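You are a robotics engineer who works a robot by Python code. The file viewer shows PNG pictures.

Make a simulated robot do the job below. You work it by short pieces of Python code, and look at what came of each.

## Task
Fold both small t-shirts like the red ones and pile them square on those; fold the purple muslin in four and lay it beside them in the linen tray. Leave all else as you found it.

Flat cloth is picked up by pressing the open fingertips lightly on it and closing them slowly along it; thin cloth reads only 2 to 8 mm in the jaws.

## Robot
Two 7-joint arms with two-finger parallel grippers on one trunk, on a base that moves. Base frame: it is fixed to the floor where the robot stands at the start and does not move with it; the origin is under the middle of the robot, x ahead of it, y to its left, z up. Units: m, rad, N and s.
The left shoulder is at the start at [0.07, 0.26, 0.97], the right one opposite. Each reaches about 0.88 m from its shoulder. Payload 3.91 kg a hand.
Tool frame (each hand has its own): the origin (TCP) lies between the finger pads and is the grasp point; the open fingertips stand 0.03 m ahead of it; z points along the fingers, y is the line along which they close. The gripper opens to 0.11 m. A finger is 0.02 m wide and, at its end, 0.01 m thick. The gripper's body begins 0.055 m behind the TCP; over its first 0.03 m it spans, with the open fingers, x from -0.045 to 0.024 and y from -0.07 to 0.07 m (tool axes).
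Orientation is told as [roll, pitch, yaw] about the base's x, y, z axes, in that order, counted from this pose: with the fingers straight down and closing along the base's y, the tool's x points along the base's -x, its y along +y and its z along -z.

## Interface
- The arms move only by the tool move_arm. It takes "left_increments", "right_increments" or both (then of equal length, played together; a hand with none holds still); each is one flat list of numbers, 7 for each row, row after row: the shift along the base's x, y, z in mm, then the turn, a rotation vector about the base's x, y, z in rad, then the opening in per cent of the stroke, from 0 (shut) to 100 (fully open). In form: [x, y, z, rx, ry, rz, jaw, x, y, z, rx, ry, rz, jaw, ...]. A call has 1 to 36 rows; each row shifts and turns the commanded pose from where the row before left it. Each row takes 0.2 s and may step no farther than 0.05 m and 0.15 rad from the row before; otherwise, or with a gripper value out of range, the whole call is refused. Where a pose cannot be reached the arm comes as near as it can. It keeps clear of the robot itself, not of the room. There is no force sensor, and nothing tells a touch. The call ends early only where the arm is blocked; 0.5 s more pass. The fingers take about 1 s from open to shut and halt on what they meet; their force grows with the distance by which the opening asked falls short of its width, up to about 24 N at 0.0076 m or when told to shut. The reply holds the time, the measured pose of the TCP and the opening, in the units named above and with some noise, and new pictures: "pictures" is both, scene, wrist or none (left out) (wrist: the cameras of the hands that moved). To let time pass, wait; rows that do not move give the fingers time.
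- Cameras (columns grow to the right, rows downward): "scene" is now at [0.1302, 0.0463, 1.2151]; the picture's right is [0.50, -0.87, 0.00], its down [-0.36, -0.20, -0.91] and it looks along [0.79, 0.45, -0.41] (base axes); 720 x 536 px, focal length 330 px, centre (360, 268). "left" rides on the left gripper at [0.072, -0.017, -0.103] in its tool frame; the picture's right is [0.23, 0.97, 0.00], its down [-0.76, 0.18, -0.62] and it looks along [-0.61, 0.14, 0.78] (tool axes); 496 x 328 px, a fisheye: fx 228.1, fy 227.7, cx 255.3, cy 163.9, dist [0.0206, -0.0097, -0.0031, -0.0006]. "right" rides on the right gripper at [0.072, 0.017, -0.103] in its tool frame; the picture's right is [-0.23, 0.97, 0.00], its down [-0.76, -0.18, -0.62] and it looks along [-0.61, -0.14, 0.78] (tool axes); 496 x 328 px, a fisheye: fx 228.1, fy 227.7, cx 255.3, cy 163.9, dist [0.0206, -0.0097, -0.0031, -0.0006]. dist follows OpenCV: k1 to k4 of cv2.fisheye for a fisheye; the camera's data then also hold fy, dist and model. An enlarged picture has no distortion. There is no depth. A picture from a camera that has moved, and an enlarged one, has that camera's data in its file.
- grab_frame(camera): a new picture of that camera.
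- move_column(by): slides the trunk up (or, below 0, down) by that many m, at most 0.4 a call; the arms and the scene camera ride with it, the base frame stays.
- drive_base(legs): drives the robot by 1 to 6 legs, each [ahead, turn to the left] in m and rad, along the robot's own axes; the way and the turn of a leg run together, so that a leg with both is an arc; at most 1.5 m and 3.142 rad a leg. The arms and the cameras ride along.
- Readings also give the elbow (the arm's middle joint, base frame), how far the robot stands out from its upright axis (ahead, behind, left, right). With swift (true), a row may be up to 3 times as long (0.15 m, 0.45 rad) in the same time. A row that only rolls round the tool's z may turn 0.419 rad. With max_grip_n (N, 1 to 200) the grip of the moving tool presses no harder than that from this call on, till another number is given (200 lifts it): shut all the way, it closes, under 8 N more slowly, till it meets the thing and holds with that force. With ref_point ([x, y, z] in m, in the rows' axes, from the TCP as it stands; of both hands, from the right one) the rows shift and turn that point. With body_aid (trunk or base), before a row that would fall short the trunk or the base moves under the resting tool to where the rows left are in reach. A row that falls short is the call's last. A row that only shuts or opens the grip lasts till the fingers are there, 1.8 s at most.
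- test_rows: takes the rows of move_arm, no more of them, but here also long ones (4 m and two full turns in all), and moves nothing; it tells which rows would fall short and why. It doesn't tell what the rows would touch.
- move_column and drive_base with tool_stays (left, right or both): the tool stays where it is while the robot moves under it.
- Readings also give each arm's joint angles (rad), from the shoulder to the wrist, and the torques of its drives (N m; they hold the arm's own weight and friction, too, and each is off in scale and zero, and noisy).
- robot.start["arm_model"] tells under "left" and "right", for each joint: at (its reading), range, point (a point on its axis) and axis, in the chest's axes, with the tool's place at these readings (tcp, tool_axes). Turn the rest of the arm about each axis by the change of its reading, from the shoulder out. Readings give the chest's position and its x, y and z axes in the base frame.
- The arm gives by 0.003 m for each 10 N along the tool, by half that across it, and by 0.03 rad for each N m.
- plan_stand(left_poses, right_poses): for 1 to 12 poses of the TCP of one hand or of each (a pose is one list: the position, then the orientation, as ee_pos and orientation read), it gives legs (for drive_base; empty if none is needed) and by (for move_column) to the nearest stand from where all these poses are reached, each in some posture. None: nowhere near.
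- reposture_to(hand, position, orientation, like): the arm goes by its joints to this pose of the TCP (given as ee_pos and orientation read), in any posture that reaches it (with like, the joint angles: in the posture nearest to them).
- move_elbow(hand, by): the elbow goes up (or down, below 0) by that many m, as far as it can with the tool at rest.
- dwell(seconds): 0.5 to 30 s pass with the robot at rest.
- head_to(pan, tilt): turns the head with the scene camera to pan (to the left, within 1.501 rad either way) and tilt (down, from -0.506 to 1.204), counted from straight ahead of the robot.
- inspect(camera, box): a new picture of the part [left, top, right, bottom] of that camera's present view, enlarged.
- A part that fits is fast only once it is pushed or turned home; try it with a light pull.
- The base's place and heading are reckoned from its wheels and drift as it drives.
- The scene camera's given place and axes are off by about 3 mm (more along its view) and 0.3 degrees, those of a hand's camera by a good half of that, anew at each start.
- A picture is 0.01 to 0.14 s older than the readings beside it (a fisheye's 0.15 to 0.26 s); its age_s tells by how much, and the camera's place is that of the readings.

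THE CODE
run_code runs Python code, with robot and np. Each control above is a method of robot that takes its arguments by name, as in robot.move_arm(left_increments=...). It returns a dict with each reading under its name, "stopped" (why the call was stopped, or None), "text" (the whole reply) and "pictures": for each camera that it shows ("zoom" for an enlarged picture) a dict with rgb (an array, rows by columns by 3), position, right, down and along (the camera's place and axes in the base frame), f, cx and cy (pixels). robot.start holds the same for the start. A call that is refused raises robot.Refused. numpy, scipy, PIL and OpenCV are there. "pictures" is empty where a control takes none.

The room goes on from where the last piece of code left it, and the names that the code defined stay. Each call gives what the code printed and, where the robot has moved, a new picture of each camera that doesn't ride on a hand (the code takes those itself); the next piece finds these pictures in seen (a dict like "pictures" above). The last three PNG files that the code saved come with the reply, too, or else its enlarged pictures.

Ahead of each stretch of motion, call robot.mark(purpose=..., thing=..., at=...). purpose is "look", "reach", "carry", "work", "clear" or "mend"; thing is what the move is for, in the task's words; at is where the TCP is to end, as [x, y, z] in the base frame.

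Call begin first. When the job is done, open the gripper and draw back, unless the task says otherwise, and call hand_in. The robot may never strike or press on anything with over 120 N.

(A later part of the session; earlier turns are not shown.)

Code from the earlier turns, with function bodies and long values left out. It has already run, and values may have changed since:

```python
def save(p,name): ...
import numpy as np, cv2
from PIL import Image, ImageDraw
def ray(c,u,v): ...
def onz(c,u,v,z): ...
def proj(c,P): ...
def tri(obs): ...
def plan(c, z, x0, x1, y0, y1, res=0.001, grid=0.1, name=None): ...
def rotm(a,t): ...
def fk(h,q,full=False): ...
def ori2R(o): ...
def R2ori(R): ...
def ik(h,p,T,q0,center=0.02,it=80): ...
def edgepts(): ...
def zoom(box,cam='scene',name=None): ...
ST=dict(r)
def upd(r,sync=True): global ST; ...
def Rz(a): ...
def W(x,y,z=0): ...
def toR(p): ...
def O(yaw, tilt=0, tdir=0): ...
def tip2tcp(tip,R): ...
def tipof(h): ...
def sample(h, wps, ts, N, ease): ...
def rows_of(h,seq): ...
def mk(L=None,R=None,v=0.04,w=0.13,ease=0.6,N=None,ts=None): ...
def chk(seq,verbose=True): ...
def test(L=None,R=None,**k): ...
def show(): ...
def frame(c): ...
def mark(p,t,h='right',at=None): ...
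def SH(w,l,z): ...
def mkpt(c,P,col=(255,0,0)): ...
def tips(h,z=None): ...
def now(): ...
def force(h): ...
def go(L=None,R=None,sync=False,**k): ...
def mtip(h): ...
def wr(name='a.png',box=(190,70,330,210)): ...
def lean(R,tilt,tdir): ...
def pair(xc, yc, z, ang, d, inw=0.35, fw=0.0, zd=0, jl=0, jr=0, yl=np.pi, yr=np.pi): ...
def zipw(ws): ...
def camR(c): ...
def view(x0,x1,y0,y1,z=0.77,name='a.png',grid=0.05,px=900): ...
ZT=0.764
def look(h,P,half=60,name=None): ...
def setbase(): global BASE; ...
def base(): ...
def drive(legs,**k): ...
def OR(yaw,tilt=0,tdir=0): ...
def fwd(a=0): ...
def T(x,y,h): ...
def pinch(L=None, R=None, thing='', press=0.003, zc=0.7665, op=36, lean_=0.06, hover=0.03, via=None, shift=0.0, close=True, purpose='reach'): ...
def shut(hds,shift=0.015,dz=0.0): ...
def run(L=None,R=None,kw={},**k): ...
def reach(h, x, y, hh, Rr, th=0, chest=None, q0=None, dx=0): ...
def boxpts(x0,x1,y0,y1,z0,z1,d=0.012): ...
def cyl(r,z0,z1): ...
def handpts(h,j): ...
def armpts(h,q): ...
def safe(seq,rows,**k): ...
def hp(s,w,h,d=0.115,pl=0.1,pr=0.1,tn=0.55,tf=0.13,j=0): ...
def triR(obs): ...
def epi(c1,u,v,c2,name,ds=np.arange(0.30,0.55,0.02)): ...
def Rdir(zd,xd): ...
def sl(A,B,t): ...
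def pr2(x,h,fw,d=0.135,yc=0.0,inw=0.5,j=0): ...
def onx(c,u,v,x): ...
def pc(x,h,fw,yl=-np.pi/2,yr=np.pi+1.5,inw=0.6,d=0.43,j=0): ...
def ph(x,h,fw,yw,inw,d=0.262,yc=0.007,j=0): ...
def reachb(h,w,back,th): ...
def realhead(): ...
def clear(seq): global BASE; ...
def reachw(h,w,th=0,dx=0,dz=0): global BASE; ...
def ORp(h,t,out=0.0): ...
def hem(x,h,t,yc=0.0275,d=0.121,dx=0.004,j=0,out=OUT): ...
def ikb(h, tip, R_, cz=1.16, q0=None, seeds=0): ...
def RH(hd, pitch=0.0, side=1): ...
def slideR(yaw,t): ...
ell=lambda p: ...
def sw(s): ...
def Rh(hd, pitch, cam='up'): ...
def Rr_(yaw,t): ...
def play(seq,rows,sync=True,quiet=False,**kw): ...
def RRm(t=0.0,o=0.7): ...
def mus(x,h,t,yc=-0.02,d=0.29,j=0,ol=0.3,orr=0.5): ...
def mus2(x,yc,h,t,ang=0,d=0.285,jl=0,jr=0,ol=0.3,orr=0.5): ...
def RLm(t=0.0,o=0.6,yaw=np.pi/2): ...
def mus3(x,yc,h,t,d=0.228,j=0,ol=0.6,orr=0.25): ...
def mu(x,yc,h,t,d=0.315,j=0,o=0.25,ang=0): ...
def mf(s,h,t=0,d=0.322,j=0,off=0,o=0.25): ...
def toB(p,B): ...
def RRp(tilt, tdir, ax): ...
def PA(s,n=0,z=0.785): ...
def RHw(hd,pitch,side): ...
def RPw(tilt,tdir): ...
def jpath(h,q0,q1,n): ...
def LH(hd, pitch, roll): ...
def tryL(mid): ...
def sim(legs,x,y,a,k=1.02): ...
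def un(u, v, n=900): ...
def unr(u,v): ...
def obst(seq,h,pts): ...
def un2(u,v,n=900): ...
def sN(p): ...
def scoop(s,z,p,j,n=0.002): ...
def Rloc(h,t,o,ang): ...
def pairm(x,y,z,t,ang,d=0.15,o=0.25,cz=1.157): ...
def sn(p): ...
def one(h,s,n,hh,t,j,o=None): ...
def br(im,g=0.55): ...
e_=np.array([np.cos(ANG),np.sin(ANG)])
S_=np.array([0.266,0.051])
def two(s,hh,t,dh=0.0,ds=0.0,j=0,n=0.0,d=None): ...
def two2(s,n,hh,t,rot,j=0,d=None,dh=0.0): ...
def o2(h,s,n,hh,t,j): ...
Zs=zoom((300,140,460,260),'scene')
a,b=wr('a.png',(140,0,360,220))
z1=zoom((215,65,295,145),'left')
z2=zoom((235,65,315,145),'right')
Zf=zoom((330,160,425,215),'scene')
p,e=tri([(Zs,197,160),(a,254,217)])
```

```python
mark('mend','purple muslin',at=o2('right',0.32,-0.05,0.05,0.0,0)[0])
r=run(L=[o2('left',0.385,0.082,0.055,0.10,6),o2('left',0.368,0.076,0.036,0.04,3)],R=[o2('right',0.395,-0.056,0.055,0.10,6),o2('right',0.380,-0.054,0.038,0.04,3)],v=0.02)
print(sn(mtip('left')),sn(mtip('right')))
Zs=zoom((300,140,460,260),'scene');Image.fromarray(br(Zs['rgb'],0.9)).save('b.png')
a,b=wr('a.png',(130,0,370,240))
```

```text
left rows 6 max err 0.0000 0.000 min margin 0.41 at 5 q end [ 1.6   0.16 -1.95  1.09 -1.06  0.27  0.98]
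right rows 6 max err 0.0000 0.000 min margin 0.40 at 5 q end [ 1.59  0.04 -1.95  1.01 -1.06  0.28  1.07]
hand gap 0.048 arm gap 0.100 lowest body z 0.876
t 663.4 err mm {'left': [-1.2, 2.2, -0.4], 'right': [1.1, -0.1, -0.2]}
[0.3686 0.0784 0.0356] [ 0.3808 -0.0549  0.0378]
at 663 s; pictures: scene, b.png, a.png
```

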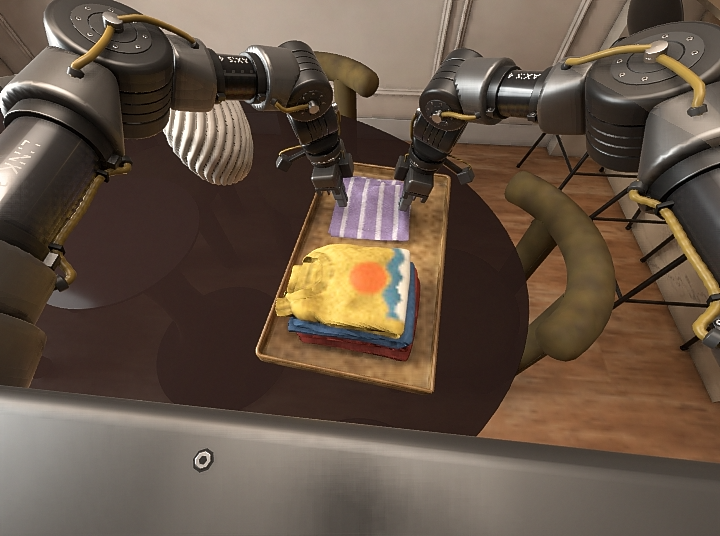

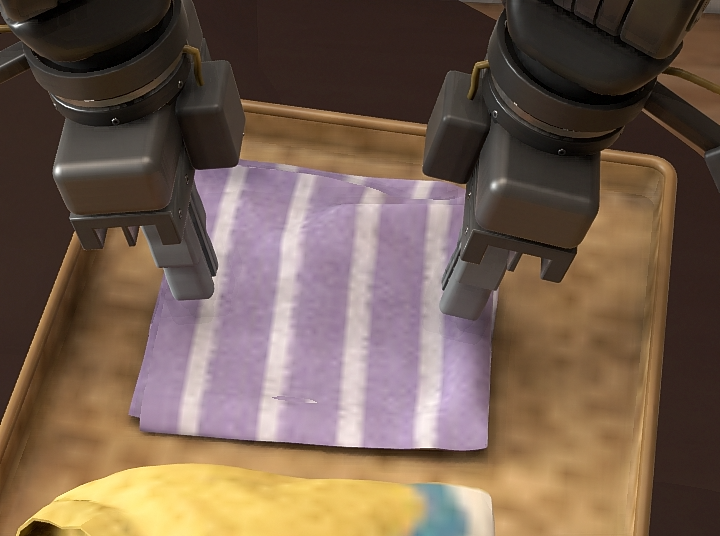

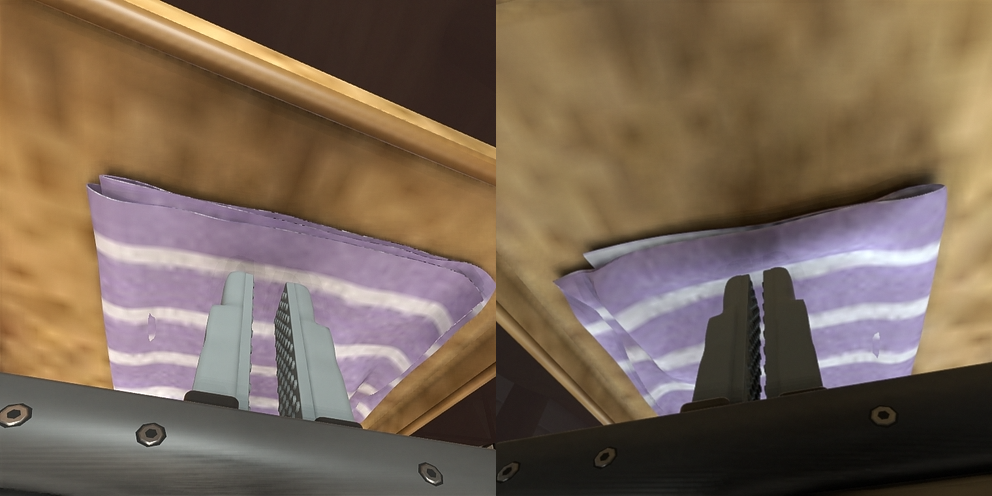

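```python
p,e=tri([(a,151,327),(b,381,345)]);print('mark',sn(p),e)
p,e=tri([(a,151,327),(Zs,295,399)]);print('mark',sn(p),e)
nv=np.array([-e_[1],e_[0]])
def prof(c,s,ns,hh):
    P=np.array([T(*(S_+s*e_+n*nv),hh) for n in ns]);uv=proj(c,P).astype(np.float32)
    g=cv2.remap(c['rgb'].astype(np.float32),uv[None,:,0],uv[None,:,1],cv2.INTER_LINEAR)[0];v=g[:,1]/(g[:,2]+1)
    return (v-v.mean())/(v.std()+1e-6)
for s in(0.315,0.33,0.345,0.40,0.42):
    o=[]
    for c,ns in((a,np.arange(0.058,0.092,0.0005)),(b,np.arange(-0.062,-0.030,0.0005))):
        hs=np.arange(0.004,0.04,0.001);sc=[np.mean(prof(c,s,ns,h)*prof(Zs,s,ns,h)) for h in hs];o.append((round(hs[int(np.argmax(sc))],3),round(max(sc),2)))
    print(s,o)
print('tray floor wall foot',[sn(onz(a,380,118,ZT+h)) for h in(0.004,0.008)])
```

```text
mark [0.3178 0.0184 0.0127] [0.0014, 0.0014]
mark [0.3203 0.022  0.0165] [0.0011, 0.0011]
0.315 [(np.float64(0.018), np.float32(0.99)), (np.float64(0.012), np.float32(0.91))]
0.33 [(np.float64(0.016), np.float32(0.99)), (np.float64(0.007), np.float32(0.95))]
0.345 [(np.float64(0.016), np.float32(0.99)), (np.float64(0.008), np.float32(0.96))]
0.4 [(np.float64(0.017), np.float32(0.14)), (np.float64(0.007), np.float32(0.65))]
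0.42 [(np.float64(0.019), np.float32(0.77)), (np.float64(0.036), np.float32(0.85))]
tray floor wall foot [array([0.391, 0.148, 0.004]), array([0.3895, 0.1487, 0.008 ])]
at 663 s; pictures: none, as the robot has not moved
```

```python
r=run(L=[o2('left',0.366,0.074,0.0145,0.02,3),o2('left',0.361,0.0737,0.0135,0.02,3),o2('left',0.346,0.073,0.0135,0.02,3)],R=[o2('right',0.378,-0.054,0.0150,0.02,3),o2('right',0.373,-0.0545,0.0140,0.02,3),o2('right',0.358,-0.056,0.0140,0.02,3)],ts=[0,3,4.5,8],ease=0)
print(sn(mtip('left')),sn(mtip('right')))
Z0=Zs
Zs=zoom((300,140,460,260),'scene');Image.fromarray(br(Zs['rgb'],0.9)).save('b.png')
a,b=wr('a.png',(110,10,400,300))
```

```text
left rows 8 max err 0.0000 0.000 min margin 0.42 at 6 q end [ 1.56  0.19 -1.93  1.17 -1.05  0.22  1.02]
right rows 8 max err 0.0000 0.000 min margin 0.41 at 6 q end [ 1.55  0.07 -1.93  1.09 -1.05  0.22  1.1 ]
hand gap 0.047 arm gap 0.099 lowest body z 0.855
t 666.0 err mm {'left': [-1.9, 2.4, -1.3], 'right': [-2.3, -0.0, -1.5]}
[0.3463 0.076  0.0122] [ 0.3562 -0.0547  0.0125]
at 666 s; pictures: scene, b.png, a.png
```

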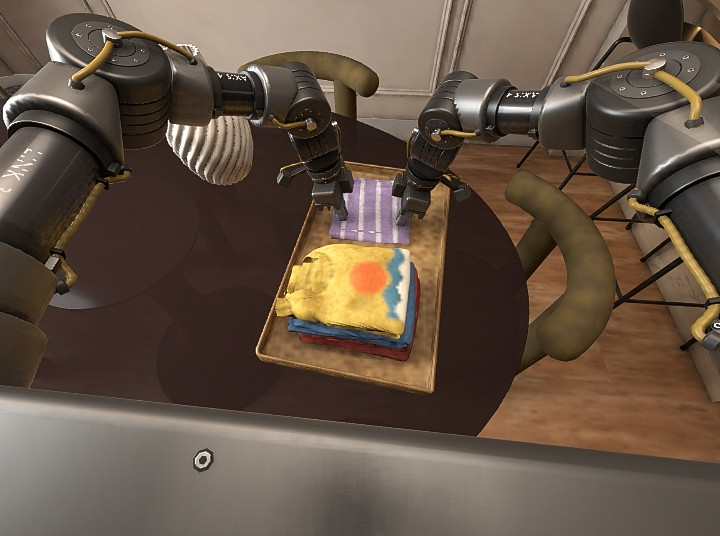

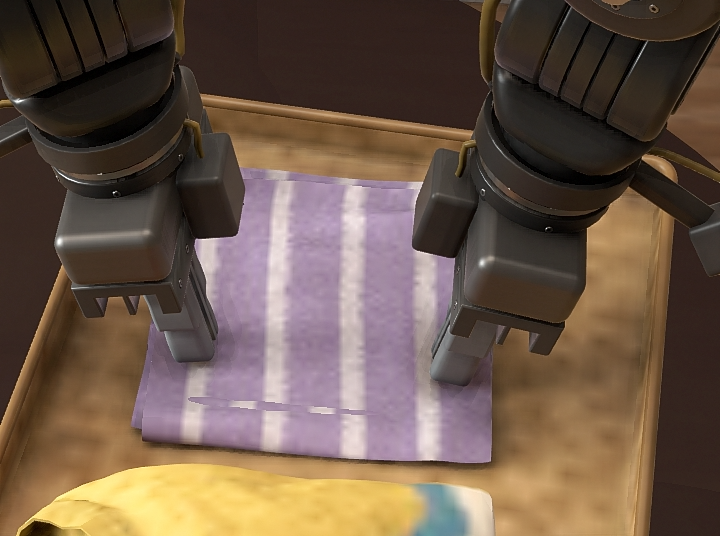

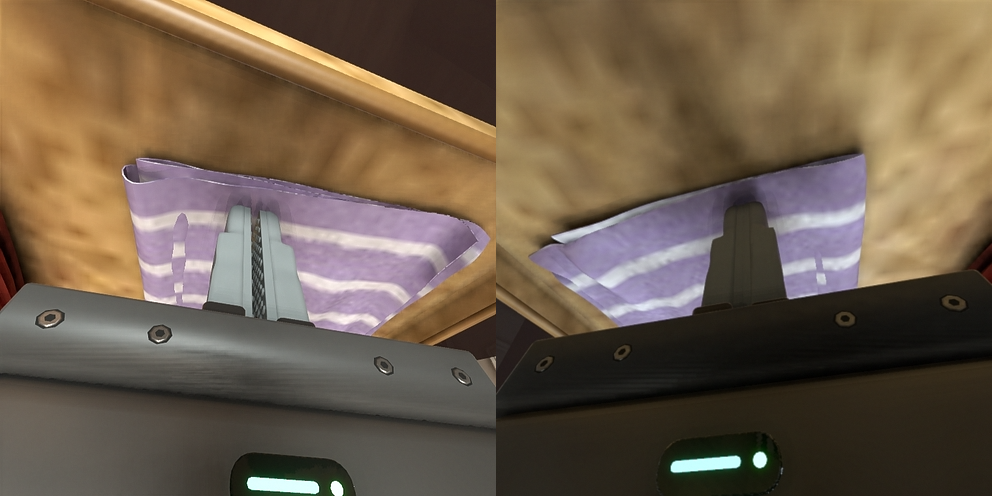

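```python
a=look('left',T(*(S_+0.46*e_+0.10*nv),0.015),28);b=look('right',T(*(S_+0.465*e_-0.065*nv),0.015),28)
def mk_(c,n,hh):
    im=br(c['rgb'],.85).copy()
    for s in np.arange(0.44,0.50,0.01):
        u,v=proj(c,T(*(S_+s*e_+n*nv),hh));cv2.circle(im,(int(u),int(v)),2,(255,0,0),-1);cv2.putText(im,'%d'%round(s*100),(int(u)-8,int(v)-6),0,.4,(255,255,255),1)
    return im
Image.fromarray(np.hstack([mk_(a,0.105,0.013),mk_(b,-0.07,0.012)])).resize((1488,744),Image.LANCZOS).save('a.png')
print('fold',sn(onz(Zs,142,441,0.778)),sn(onz(Zs,491,462,0.778)))
```

```text
fold [0.283 0.091 0.014] [ 0.3032 -0.0793  0.014 ]
at 666 s; pictures: a.png
```

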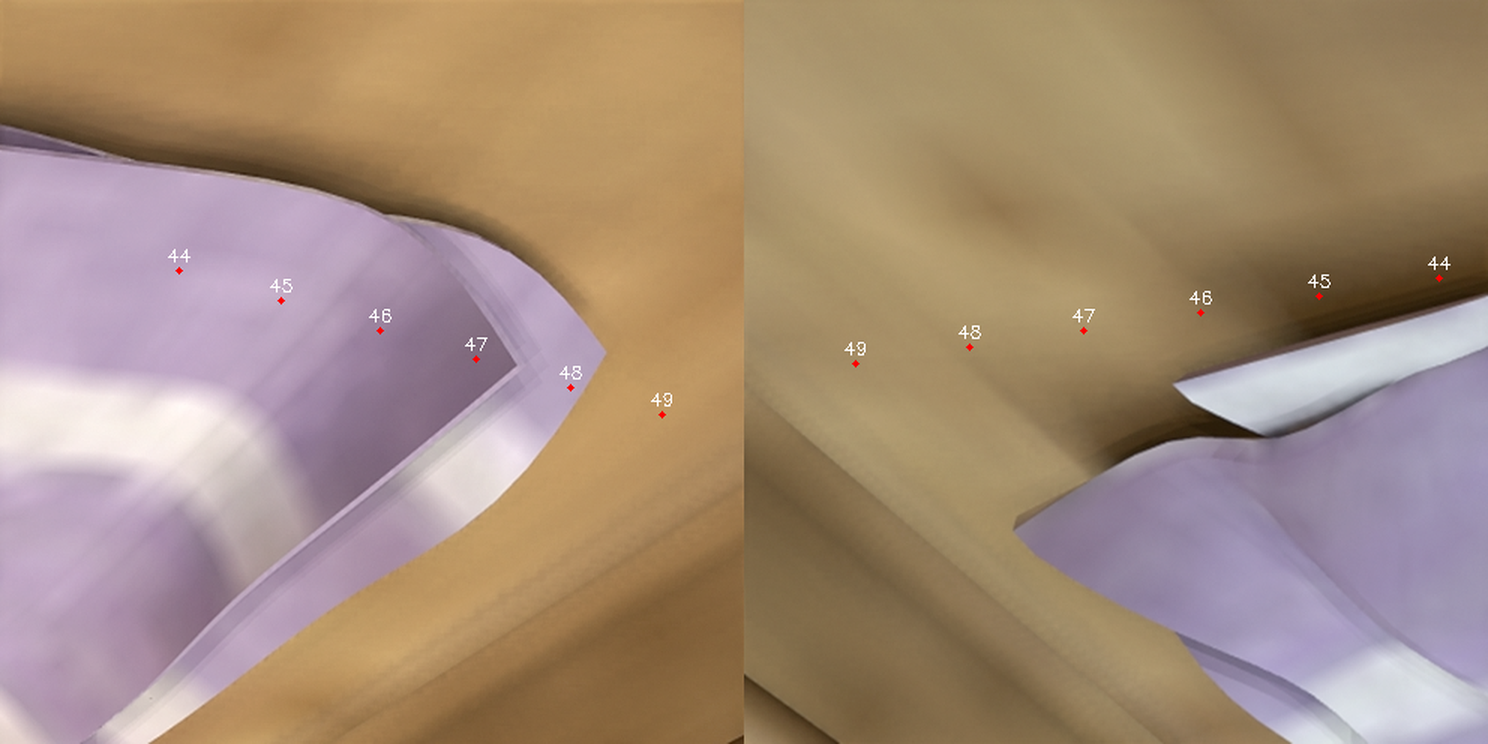

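```python
r=run(L=[o2('left',0.326,0.0715,0.0132,0.0,3)],R=[o2('right',0.342,-0.057,0.0140,0.0,3)],ts=[0,4],ease=0)
print(sn(mtip('left')),sn(mtip('right')))
Zs=zoom((300,140,460,260),'scene');Image.fromarray(br(Zs['rgb'],0.9)).save('b.png')
a=look('left',T(*(S_+0.46*e_+0.10*nv),0.015),28);b=look('right',T(*(S_+0.465*e_-0.065*nv),0.015),28)
Image.fromarray(np.hstack([mk_(a,0.105,0.013),mk_(b,-0.07,0.012)])).resize((1488,744),Image.LANCZOS).save('a.png')
a,b=wr('c.png',(150,40,400,240))
```

```text
left rows 4 max err 0.0000 0.000 min margin 0.43 at 3 q end [ 1.57  0.22 -1.94  1.27 -1.04  0.21  1.08]
right rows 4 max err 0.0000 0.000 min margin 0.43 at 3 q end [ 1.56  0.09 -1.94  1.17 -1.04  0.22  1.15]
hand gap 0.048 arm gap 0.100 lowest body z 0.855
t 667.3 err mm {'left': [-0.9, 1.1, -0.3], 'right': [0.0, 1.6, 0.2]}
[0.326  0.073  0.0129] [ 0.343  -0.0557  0.0142]
at 667 s; pictures: scene, b.png, a.png, c.png
```

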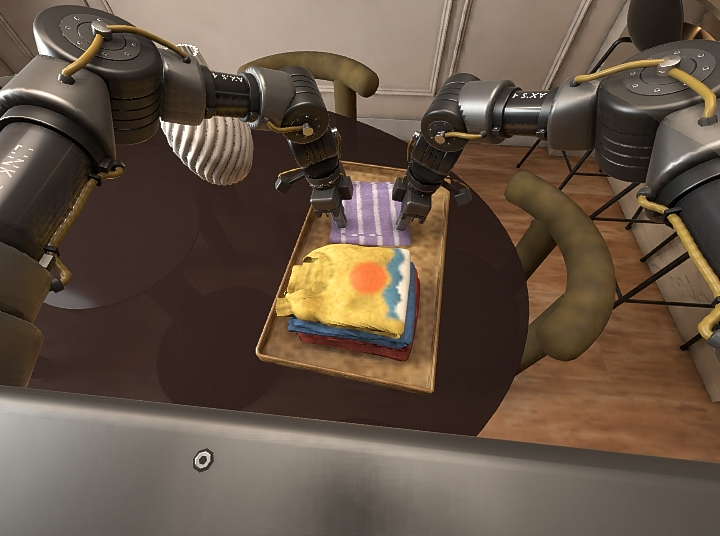

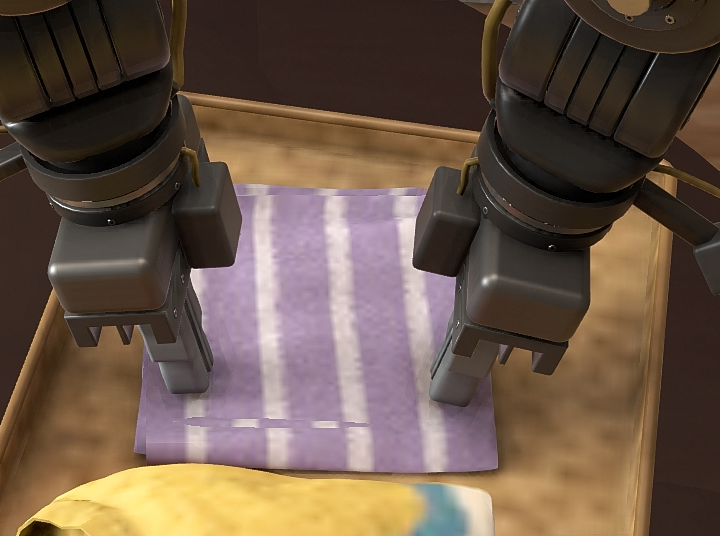

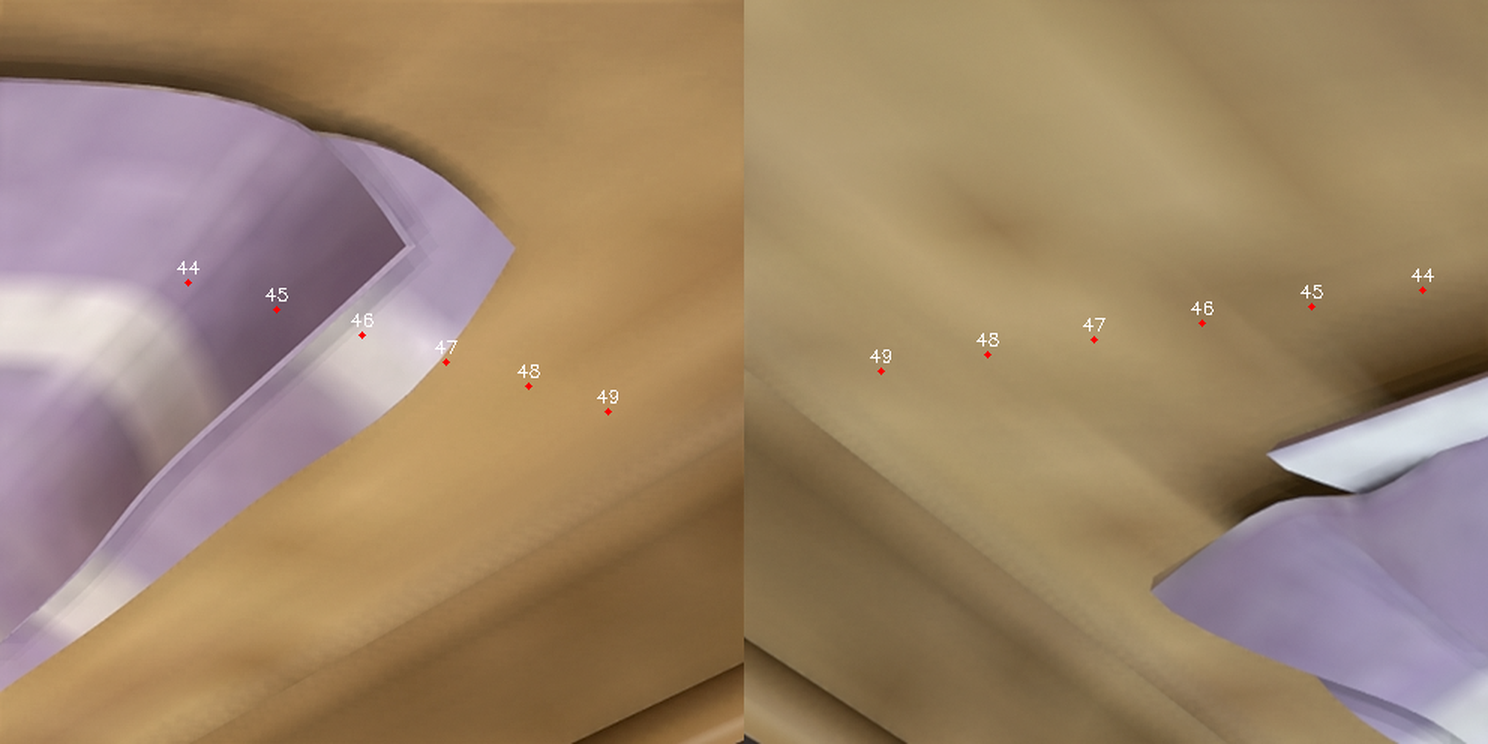

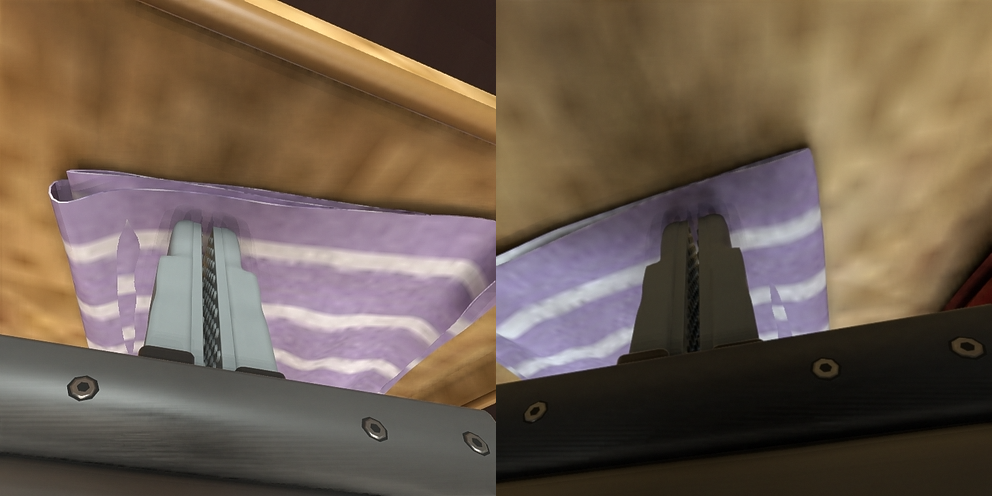

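```python
Z=view(0.48,0.80,-0.17,0.20,0.778,'c.png',0.05)
print('fold',sn(onz(Zs,146,464,0.778)),sn(onz(Zs,498,469,0.778)))
p0,p1=sn(onz(Zs,362,462,0.778)),sn(onz(Zs,334,200,0.778));print(p0,p1,np.arctan2(p1[1]-p0[1],p1[0]-p0[0]))
p0,p1=sn(onz(Z0,349,440,0.778)),sn(onz(Z0,369,210,0.778));print('before',p0,p1,np.arctan2(p1[1]-p0[1],p1[0]-p0[0]))
```

```text
fold [0.2697 0.0857 0.014 ] [ 0.2996 -0.0832  0.014 ]
[ 0.2911 -0.0175  0.014 ] [0.4672 0.0266 0.014 ] 0.24537946470860875
before [ 0.3031 -0.0091  0.014 ] [0.463  0.0063 0.014 ] 0.09601406023825751
at 667 s; pictures: c.png
```

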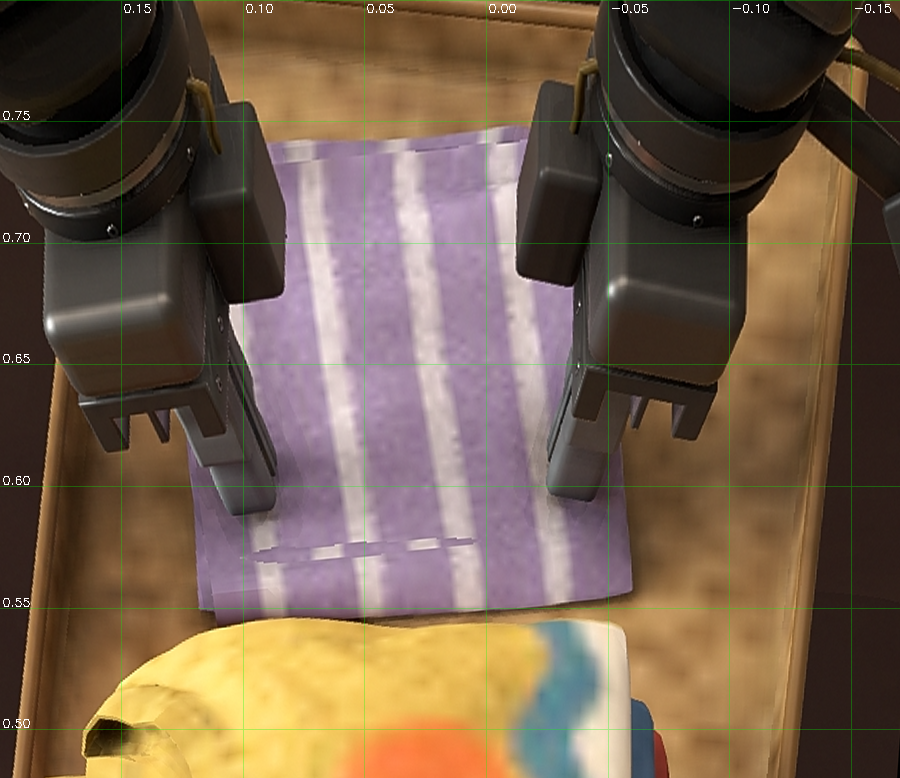

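```python
def o3(h,s,n,hh,t,j,rot):
    w=one(h,s,n,hh,t,j);return (w[0],Rz(rot)@w[1],j)
r=run(L=[o3('left',0.326,0.0715,0.0132,0.0,3,0.06),o3('left',0.326,0.0715,0.0132,0.0,3,-0.04)],R=[o3('right',0.339,-0.057,0.0122,0.0,3,0.06),o3('right',0.318,-0.058,0.0122,0.0,3,-0.04)],ts=[0,1.5,6],ease=0)
print(sn(mtip('left')),sn(mtip('right')))
Zs=zoom((300,140,460,260),'scene');Image.fromarray(br(Zs['rgb'],0.9)).save('b.png')
a=look('left',T(*(S_+0.46*e_+0.10*nv),0.015),28);b=look('right',T(*(S_+0.465*e_-0.065*nv),0.015),28)
Image.fromarray(np.hstack([mk_(a,0.105,0.013),mk_(b,-0.07,0.012)])).resize((1488,744),Image.LANCZOS).save('a.png')
Z=view(0.48,0.80,-0.17,0.20,0.778,'c.png',0.05)
```

```text
left rows 6 max err 0.0000 0.000 min margin 0.43 at 5 q end [ 1.58  0.21 -1.96  1.24 -1.04  0.25  0.95]
right rows 6 max err 0.0000 0.000 min margin 0.42 at 5 q end [ 1.55  0.14 -1.91  1.33 -1.04  0.11  1.35]
hand gap 0.047 arm gap 0.099 lowest body z 0.855
t 669.1 err mm {'left': [-1.2, -0.3, 0.6], 'right': [1.3, 1.4, -0.0]}
[0.3248 0.0721 0.0138] [ 0.3199 -0.0577  0.0122]
at 669 s; pictures: scene, b.png, a.png, c.png
```

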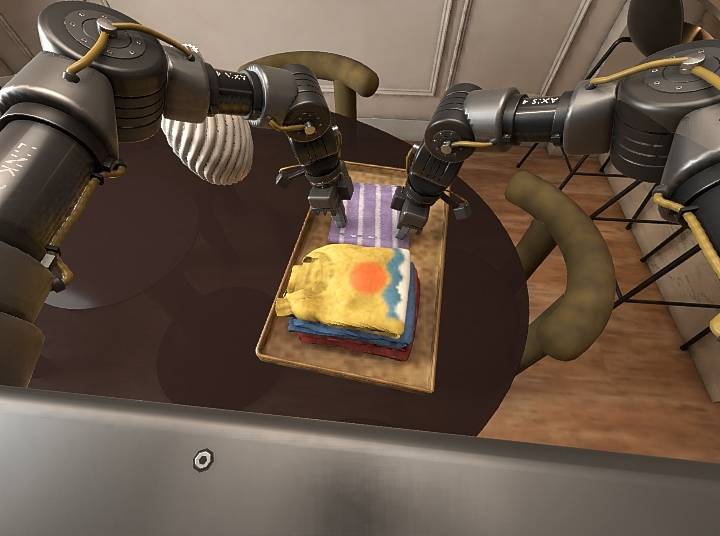

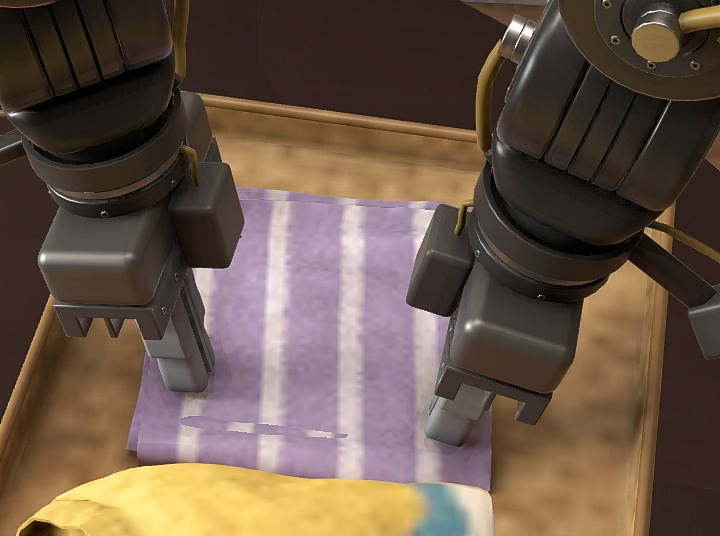

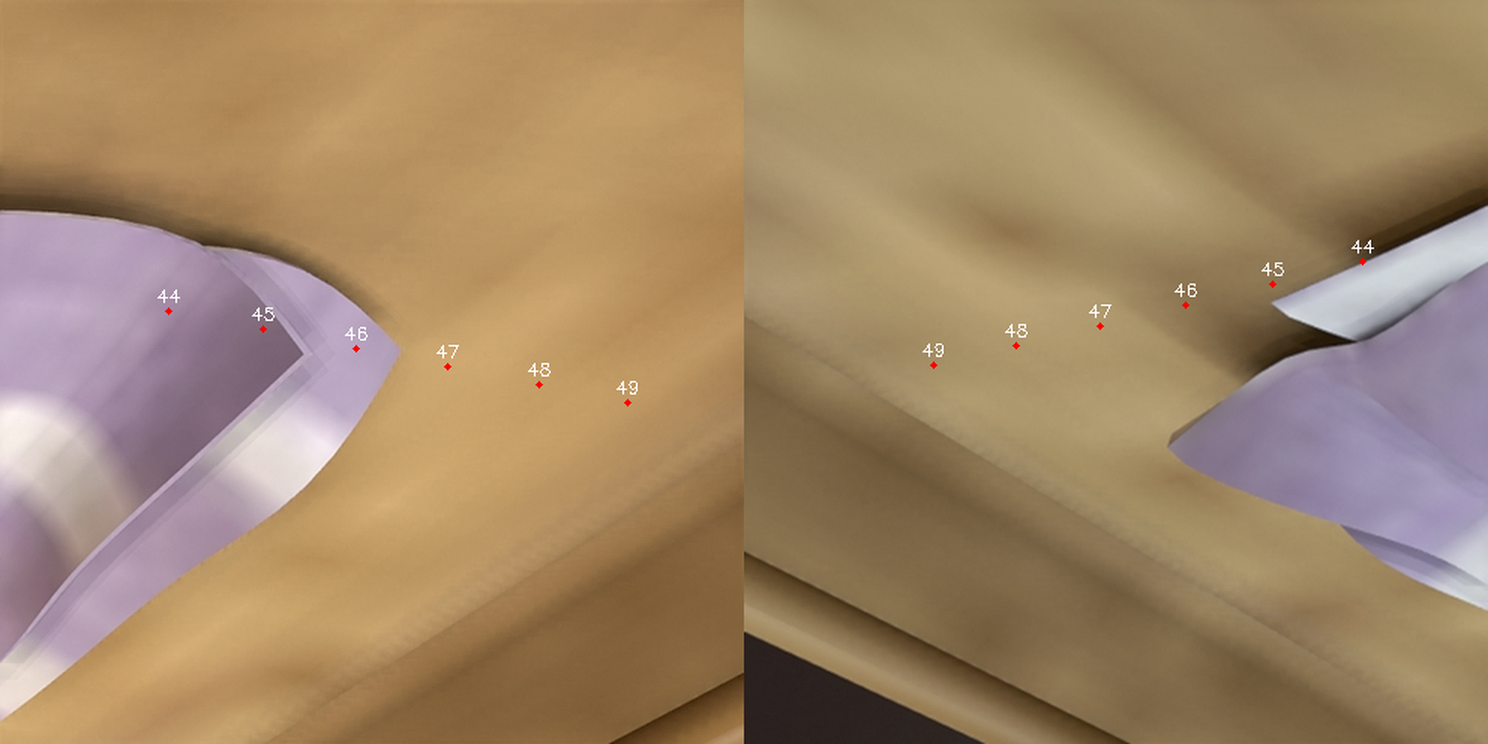

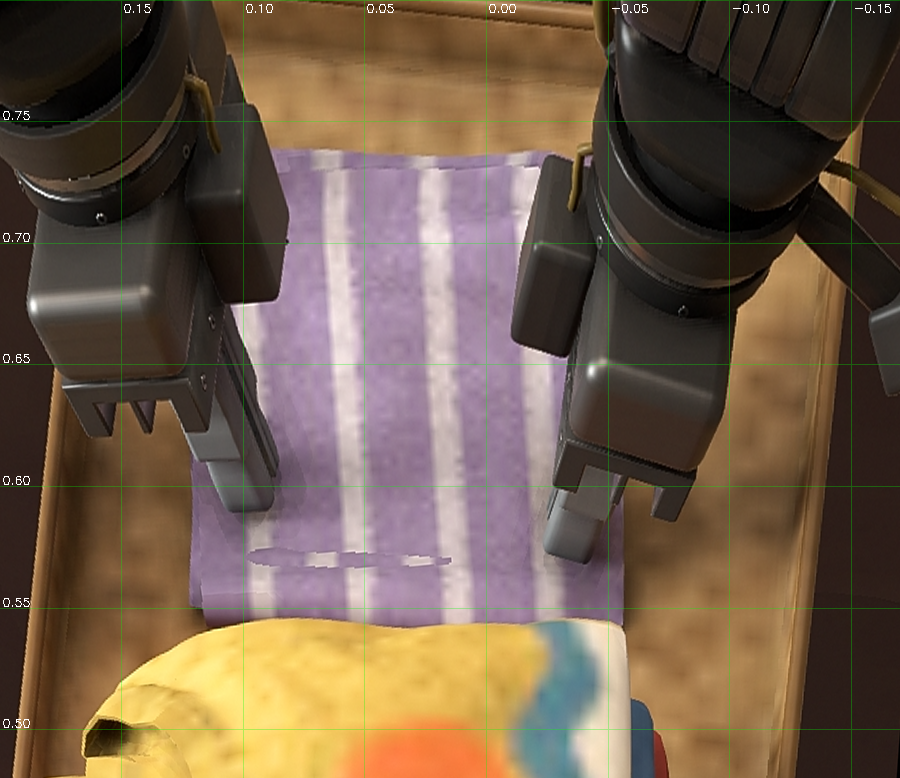

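```python
r=run(L=[o3('left',0.327,0.0715,0.0132,0.0,3,-0.09)],R=[o3('right',0.306,-0.0575,0.0122,0.0,3,-0.09)],ts=[0,3],ease=0)
mark('clear','purple muslin',at=o3('right',0.30,-0.16,0.25,0.1,60,0)[0])
r=run(L=[o3('left',0.328,0.072,0.03,0.0,3,-0.09),o3('left',0.335,0.085,0.09,0.03,25,-0.06),o3('left',0.325,0.125,0.19,0.08,60,0)],R=[o3('right',0.308,-0.058,0.03,0.0,3,-0.09),o3('right',0.322,-0.072,0.09,0.03,25,-0.06),o3('right',0.32,-0.11,0.19,0.08,60,0)],v=0.025)
Zs=zoom((240,140,480,400),'scene');Image.fromarray(br(Zs['rgb'],0.9)).save('b.png')
P=T(*(S_+0.27*e_+0.02*nv),0.03)
a=look('left',P,130);b=look('right',P,130)
Image.fromarray(np.hstack([a['rgb'],b['rgb']])).resize((1488,744),Image.LANCZOS).save('a.png')
```

```text
left rows 3 max err 0.0000 0.000 min margin 0.44 at 2 q end [ 1.59  0.19 -1.99  1.23 -1.02  0.28  0.91]
right rows 3 max err 0.0000 0.000 min margin 0.44 at 2 q end [ 1.57  0.15 -1.92  1.4  -1.03  0.08  1.46]
hand gap 0.048 arm gap 0.100 lowest body z 0.855
t 670.1 err mm {'left': [-1.2, 1.5, -0.9], 'right': [0.5, 1.8, 0.2]}
left rows 8 max err 0.0000 0.000 min margin 0.39 at 6 q end [ 1.96  0.37 -2.01  1.51 -1.07  0.41  1.11]
right rows 8 max err 0.0000 0.000 min margin 0.41 at 5 q end [ 1.97  0.29 -1.96  1.63 -1.06  0.31  1.5 ]
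hand gap 0.049 arm gap 0.101 lowest body z 0.869
t 672.4 err mm {'left': [-2.0, 0.8, -0.0], 'right': [0.1, 1.0, -1.5]}
at 672 s; pictures: scene, b.png, a.png
```

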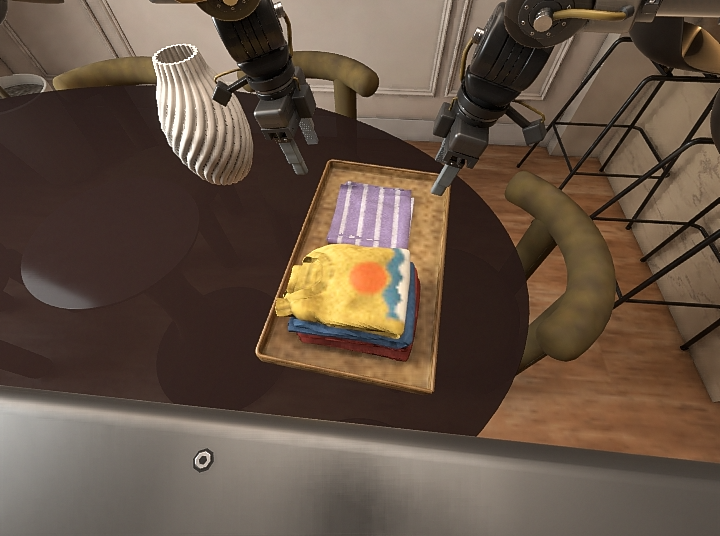

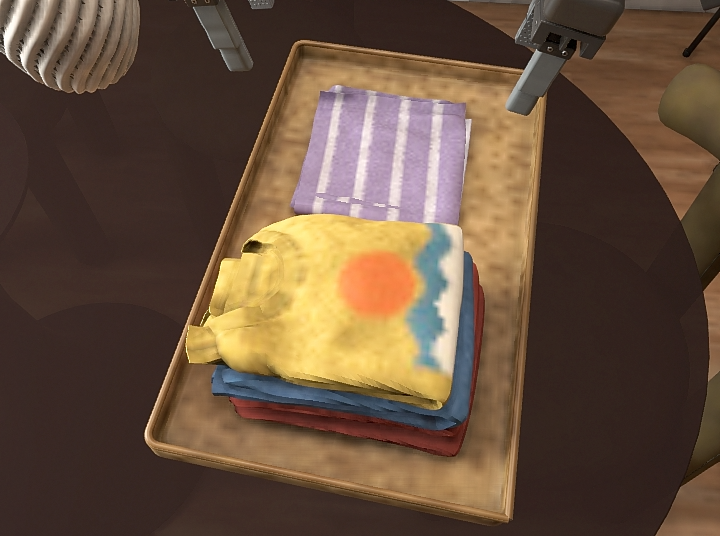

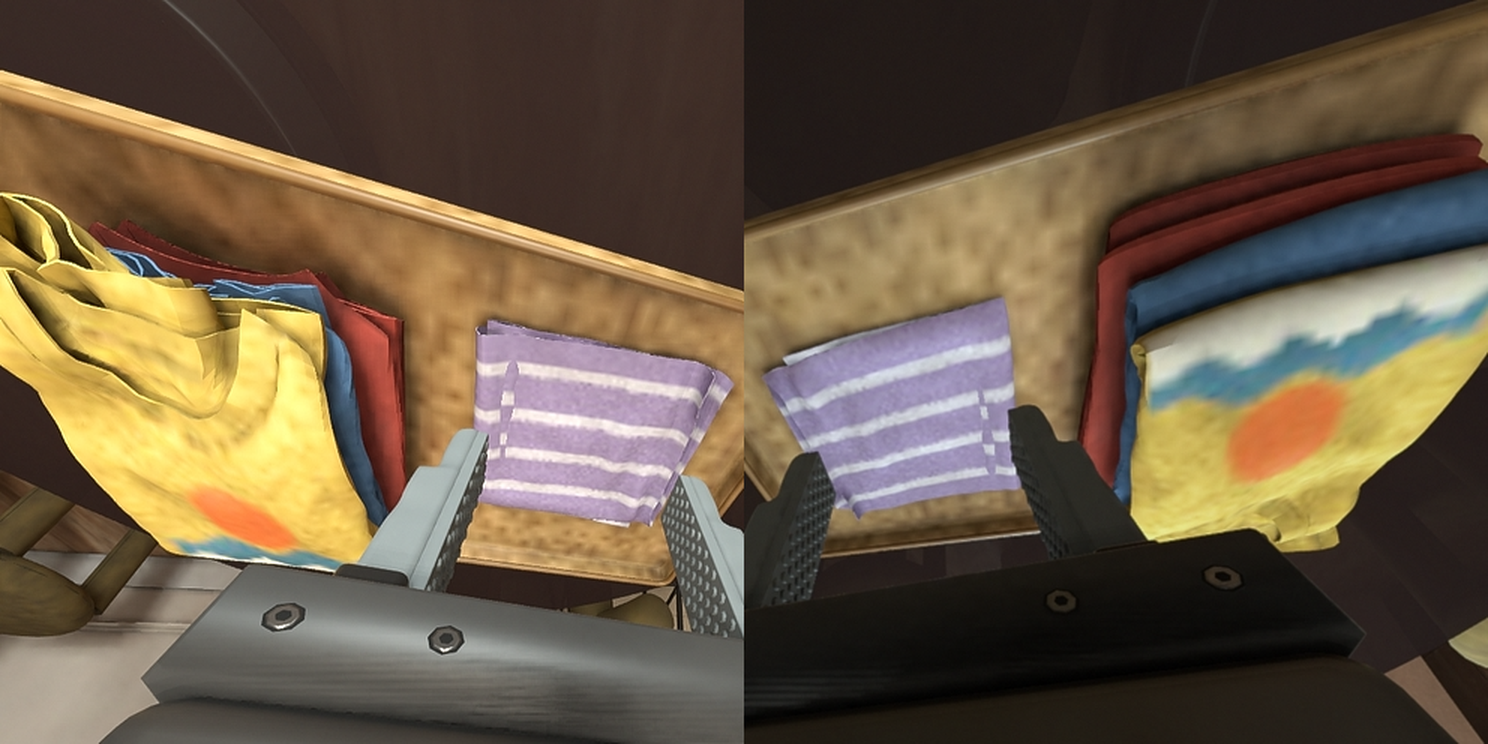

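```python
k=1/1.5
def L_(u,v): return (a,u*k,v*k)
def R2(u,v): return (b,(u-744)*k,v*k)
print('red far-left',sn(onz(*L_(403,320),0.80)),'far-right',sn(onz(*R2(1100,263),0.80)),'near-right',sn(onz(Zs,461,437,0.80)),'near-left',sn(onz(Zs,230,402,0.80)))
print('red neck',sn(onz(*L_(315,272),0.80)),sn(onz(*L_(97,223),0.80)))
print('blue far-left',sn(onz(*L_(321,286),0.825)),'far-right',sn(onz(*R2(1128,292),0.828)),'near-right',sn(onz(Zs,462,427,0.823)),'near-left',sn(onz(Zs,213,393,0.82)))
print('yel far-left',sn(onz(*L_(322,314),0.845)),'far-right',sn(onz(*R2(1135,347),0.858)),'near-right',sn(onz(Zs,445,408,0.852)),'near-left',sn(onz(Zs,190,362,0.855)))
for n,o in dict(yfr=[R2(1146,350),(Zs,461,227)],ycollar=[L_(243,310),(Zs,243,243)],yhem=[L_(207,288),(Zs,222,261)]).items():
    p,e=tri(o);print(n,sn(p),e)
print('muslin',[sn(onz(*x,0.778)) for x in (L_(478,325),L_(733,378),R2(1003,297),R2(765,375),R2(782,358))])
# combined top view from the two wrist cameras
ims=[plan(camR(c),0.85,0.26,0.58,-0.12,0.22,0.0005,0.05) for c in (frame('left'),frame('right'))]
Image.fromarray(np.hstack(ims)).save('c.png')
```

```text
red far-left [0.2251 0.097  0.036 ] far-right [ 0.2192 -0.1006  0.036 ] near-right [ 0.0544 -0.1041  0.036 ] near-left [0.0469 0.0936 0.036 ]
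red neck [0.1791 0.1127 0.036 ] [0.0759 0.111  0.036 ]
blue far-left [0.1916 0.117  0.061 ] far-right [ 0.2112 -0.0939  0.064 ] near-right [ 0.0546 -0.102   0.059 ] near-left [0.045  0.1044 0.056 ]
yel far-left [0.1978 0.1124 0.081 ] far-right [ 0.2141 -0.0792  0.094 ] near-right [ 0.0564 -0.085   0.088 ] near-left [0.0543 0.1199 0.091 ]
yfr [ 0.2145 -0.0798  0.1058] [0.0037, 0.0037]
ycollar [0.1697 0.1112 0.0947] [0.002, 0.002]
yhem [0.1529 0.1207 0.0918] [0.0032, 0.0032]
muslin [array([0.2679, 0.0945, 0.014 ]), array([0.4581, 0.0995, 0.014 ]), array([ 0.2724, -0.0854,  0.014 ]), array([ 0.4561, -0.0695,  0.014 ]), array([ 0.4364, -0.0793,  0.014 ])]
at 672 s; pictures: c.png
```

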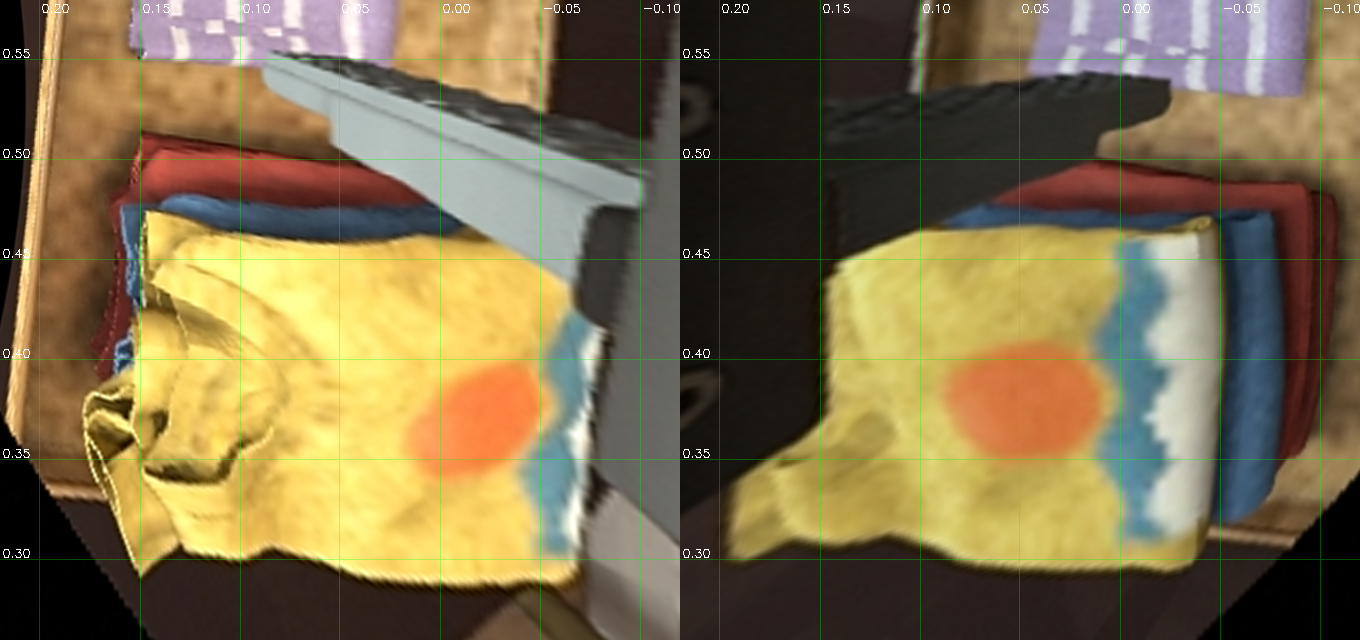

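```python
mark('clear','linen tray',at=W(0.38,-0.25,1.08))
r=run(L=[(W(0.40,0.26,1.05),Rz(-0.05)@ORp('left',0.1,0.12),100)],R=[(W(0.38,-0.25,1.05),Rz(-0.05)@ORp('right',0.1,0.12),100)],v=0.035)
show()
Zs=zoom((240,140,480,400),'scene','a.png')
```

```text
left rows 8 max err 0.0000 0.000 min margin 0.16 at 7 q end [ 2.42  0.81 -1.98  2.35 -1.19  0.48  1.52]
right rows 8 max err 0.0000 0.000 min margin 0.07 at 7 q end [ 2.44  0.8  -1.94  2.44 -1.17  0.47  1.73]
hand gap 0.172 arm gap 0.217 lowest body z 1.034
t 675.2 err mm {'left': [-3.6, 1.1, 0.9], 'right': [1.8, 0.1, -2.0]}
left tip [ 1.4692 -0.3936  1.0509] robot [0.3982 0.2632] ori [0.099, -0.124, -0.85] grip 0.1096 q [ 2.37  0.84 -1.9   2.36 -1.25  0.48  1.51]
right tip [ 1.8162 -0.7736  1.048 ] robot [ 0.3814 -0.2512] ori [-0.101, -0.119, 2.293] grip 0.1095 q [ 2.36  0.82 -1.83  2.44 -1.25  0.47  1.72]
at 675 s; pictures: scene, a.png
```

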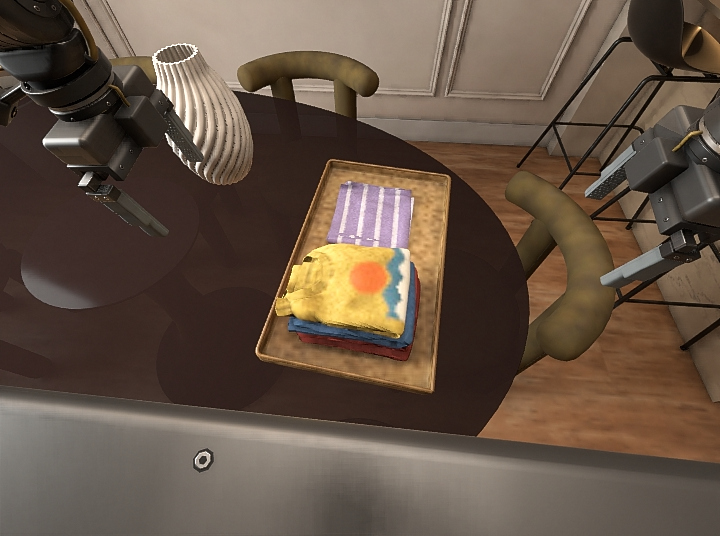

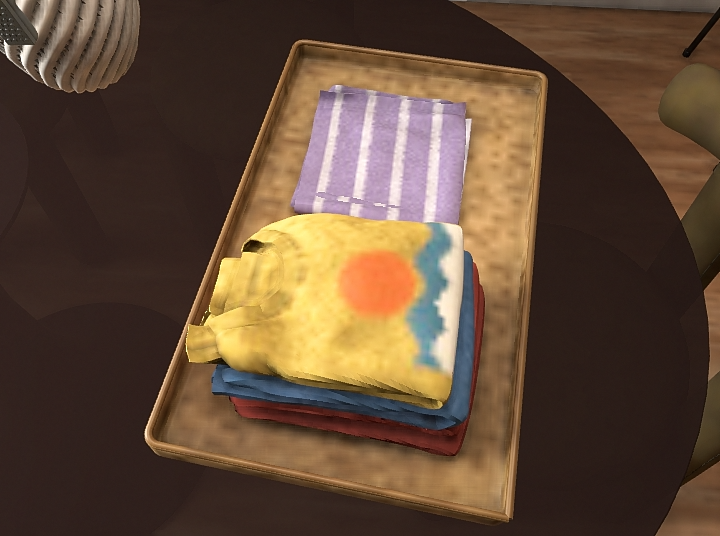

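Request:
hand_in()

```text
Handed in.
```

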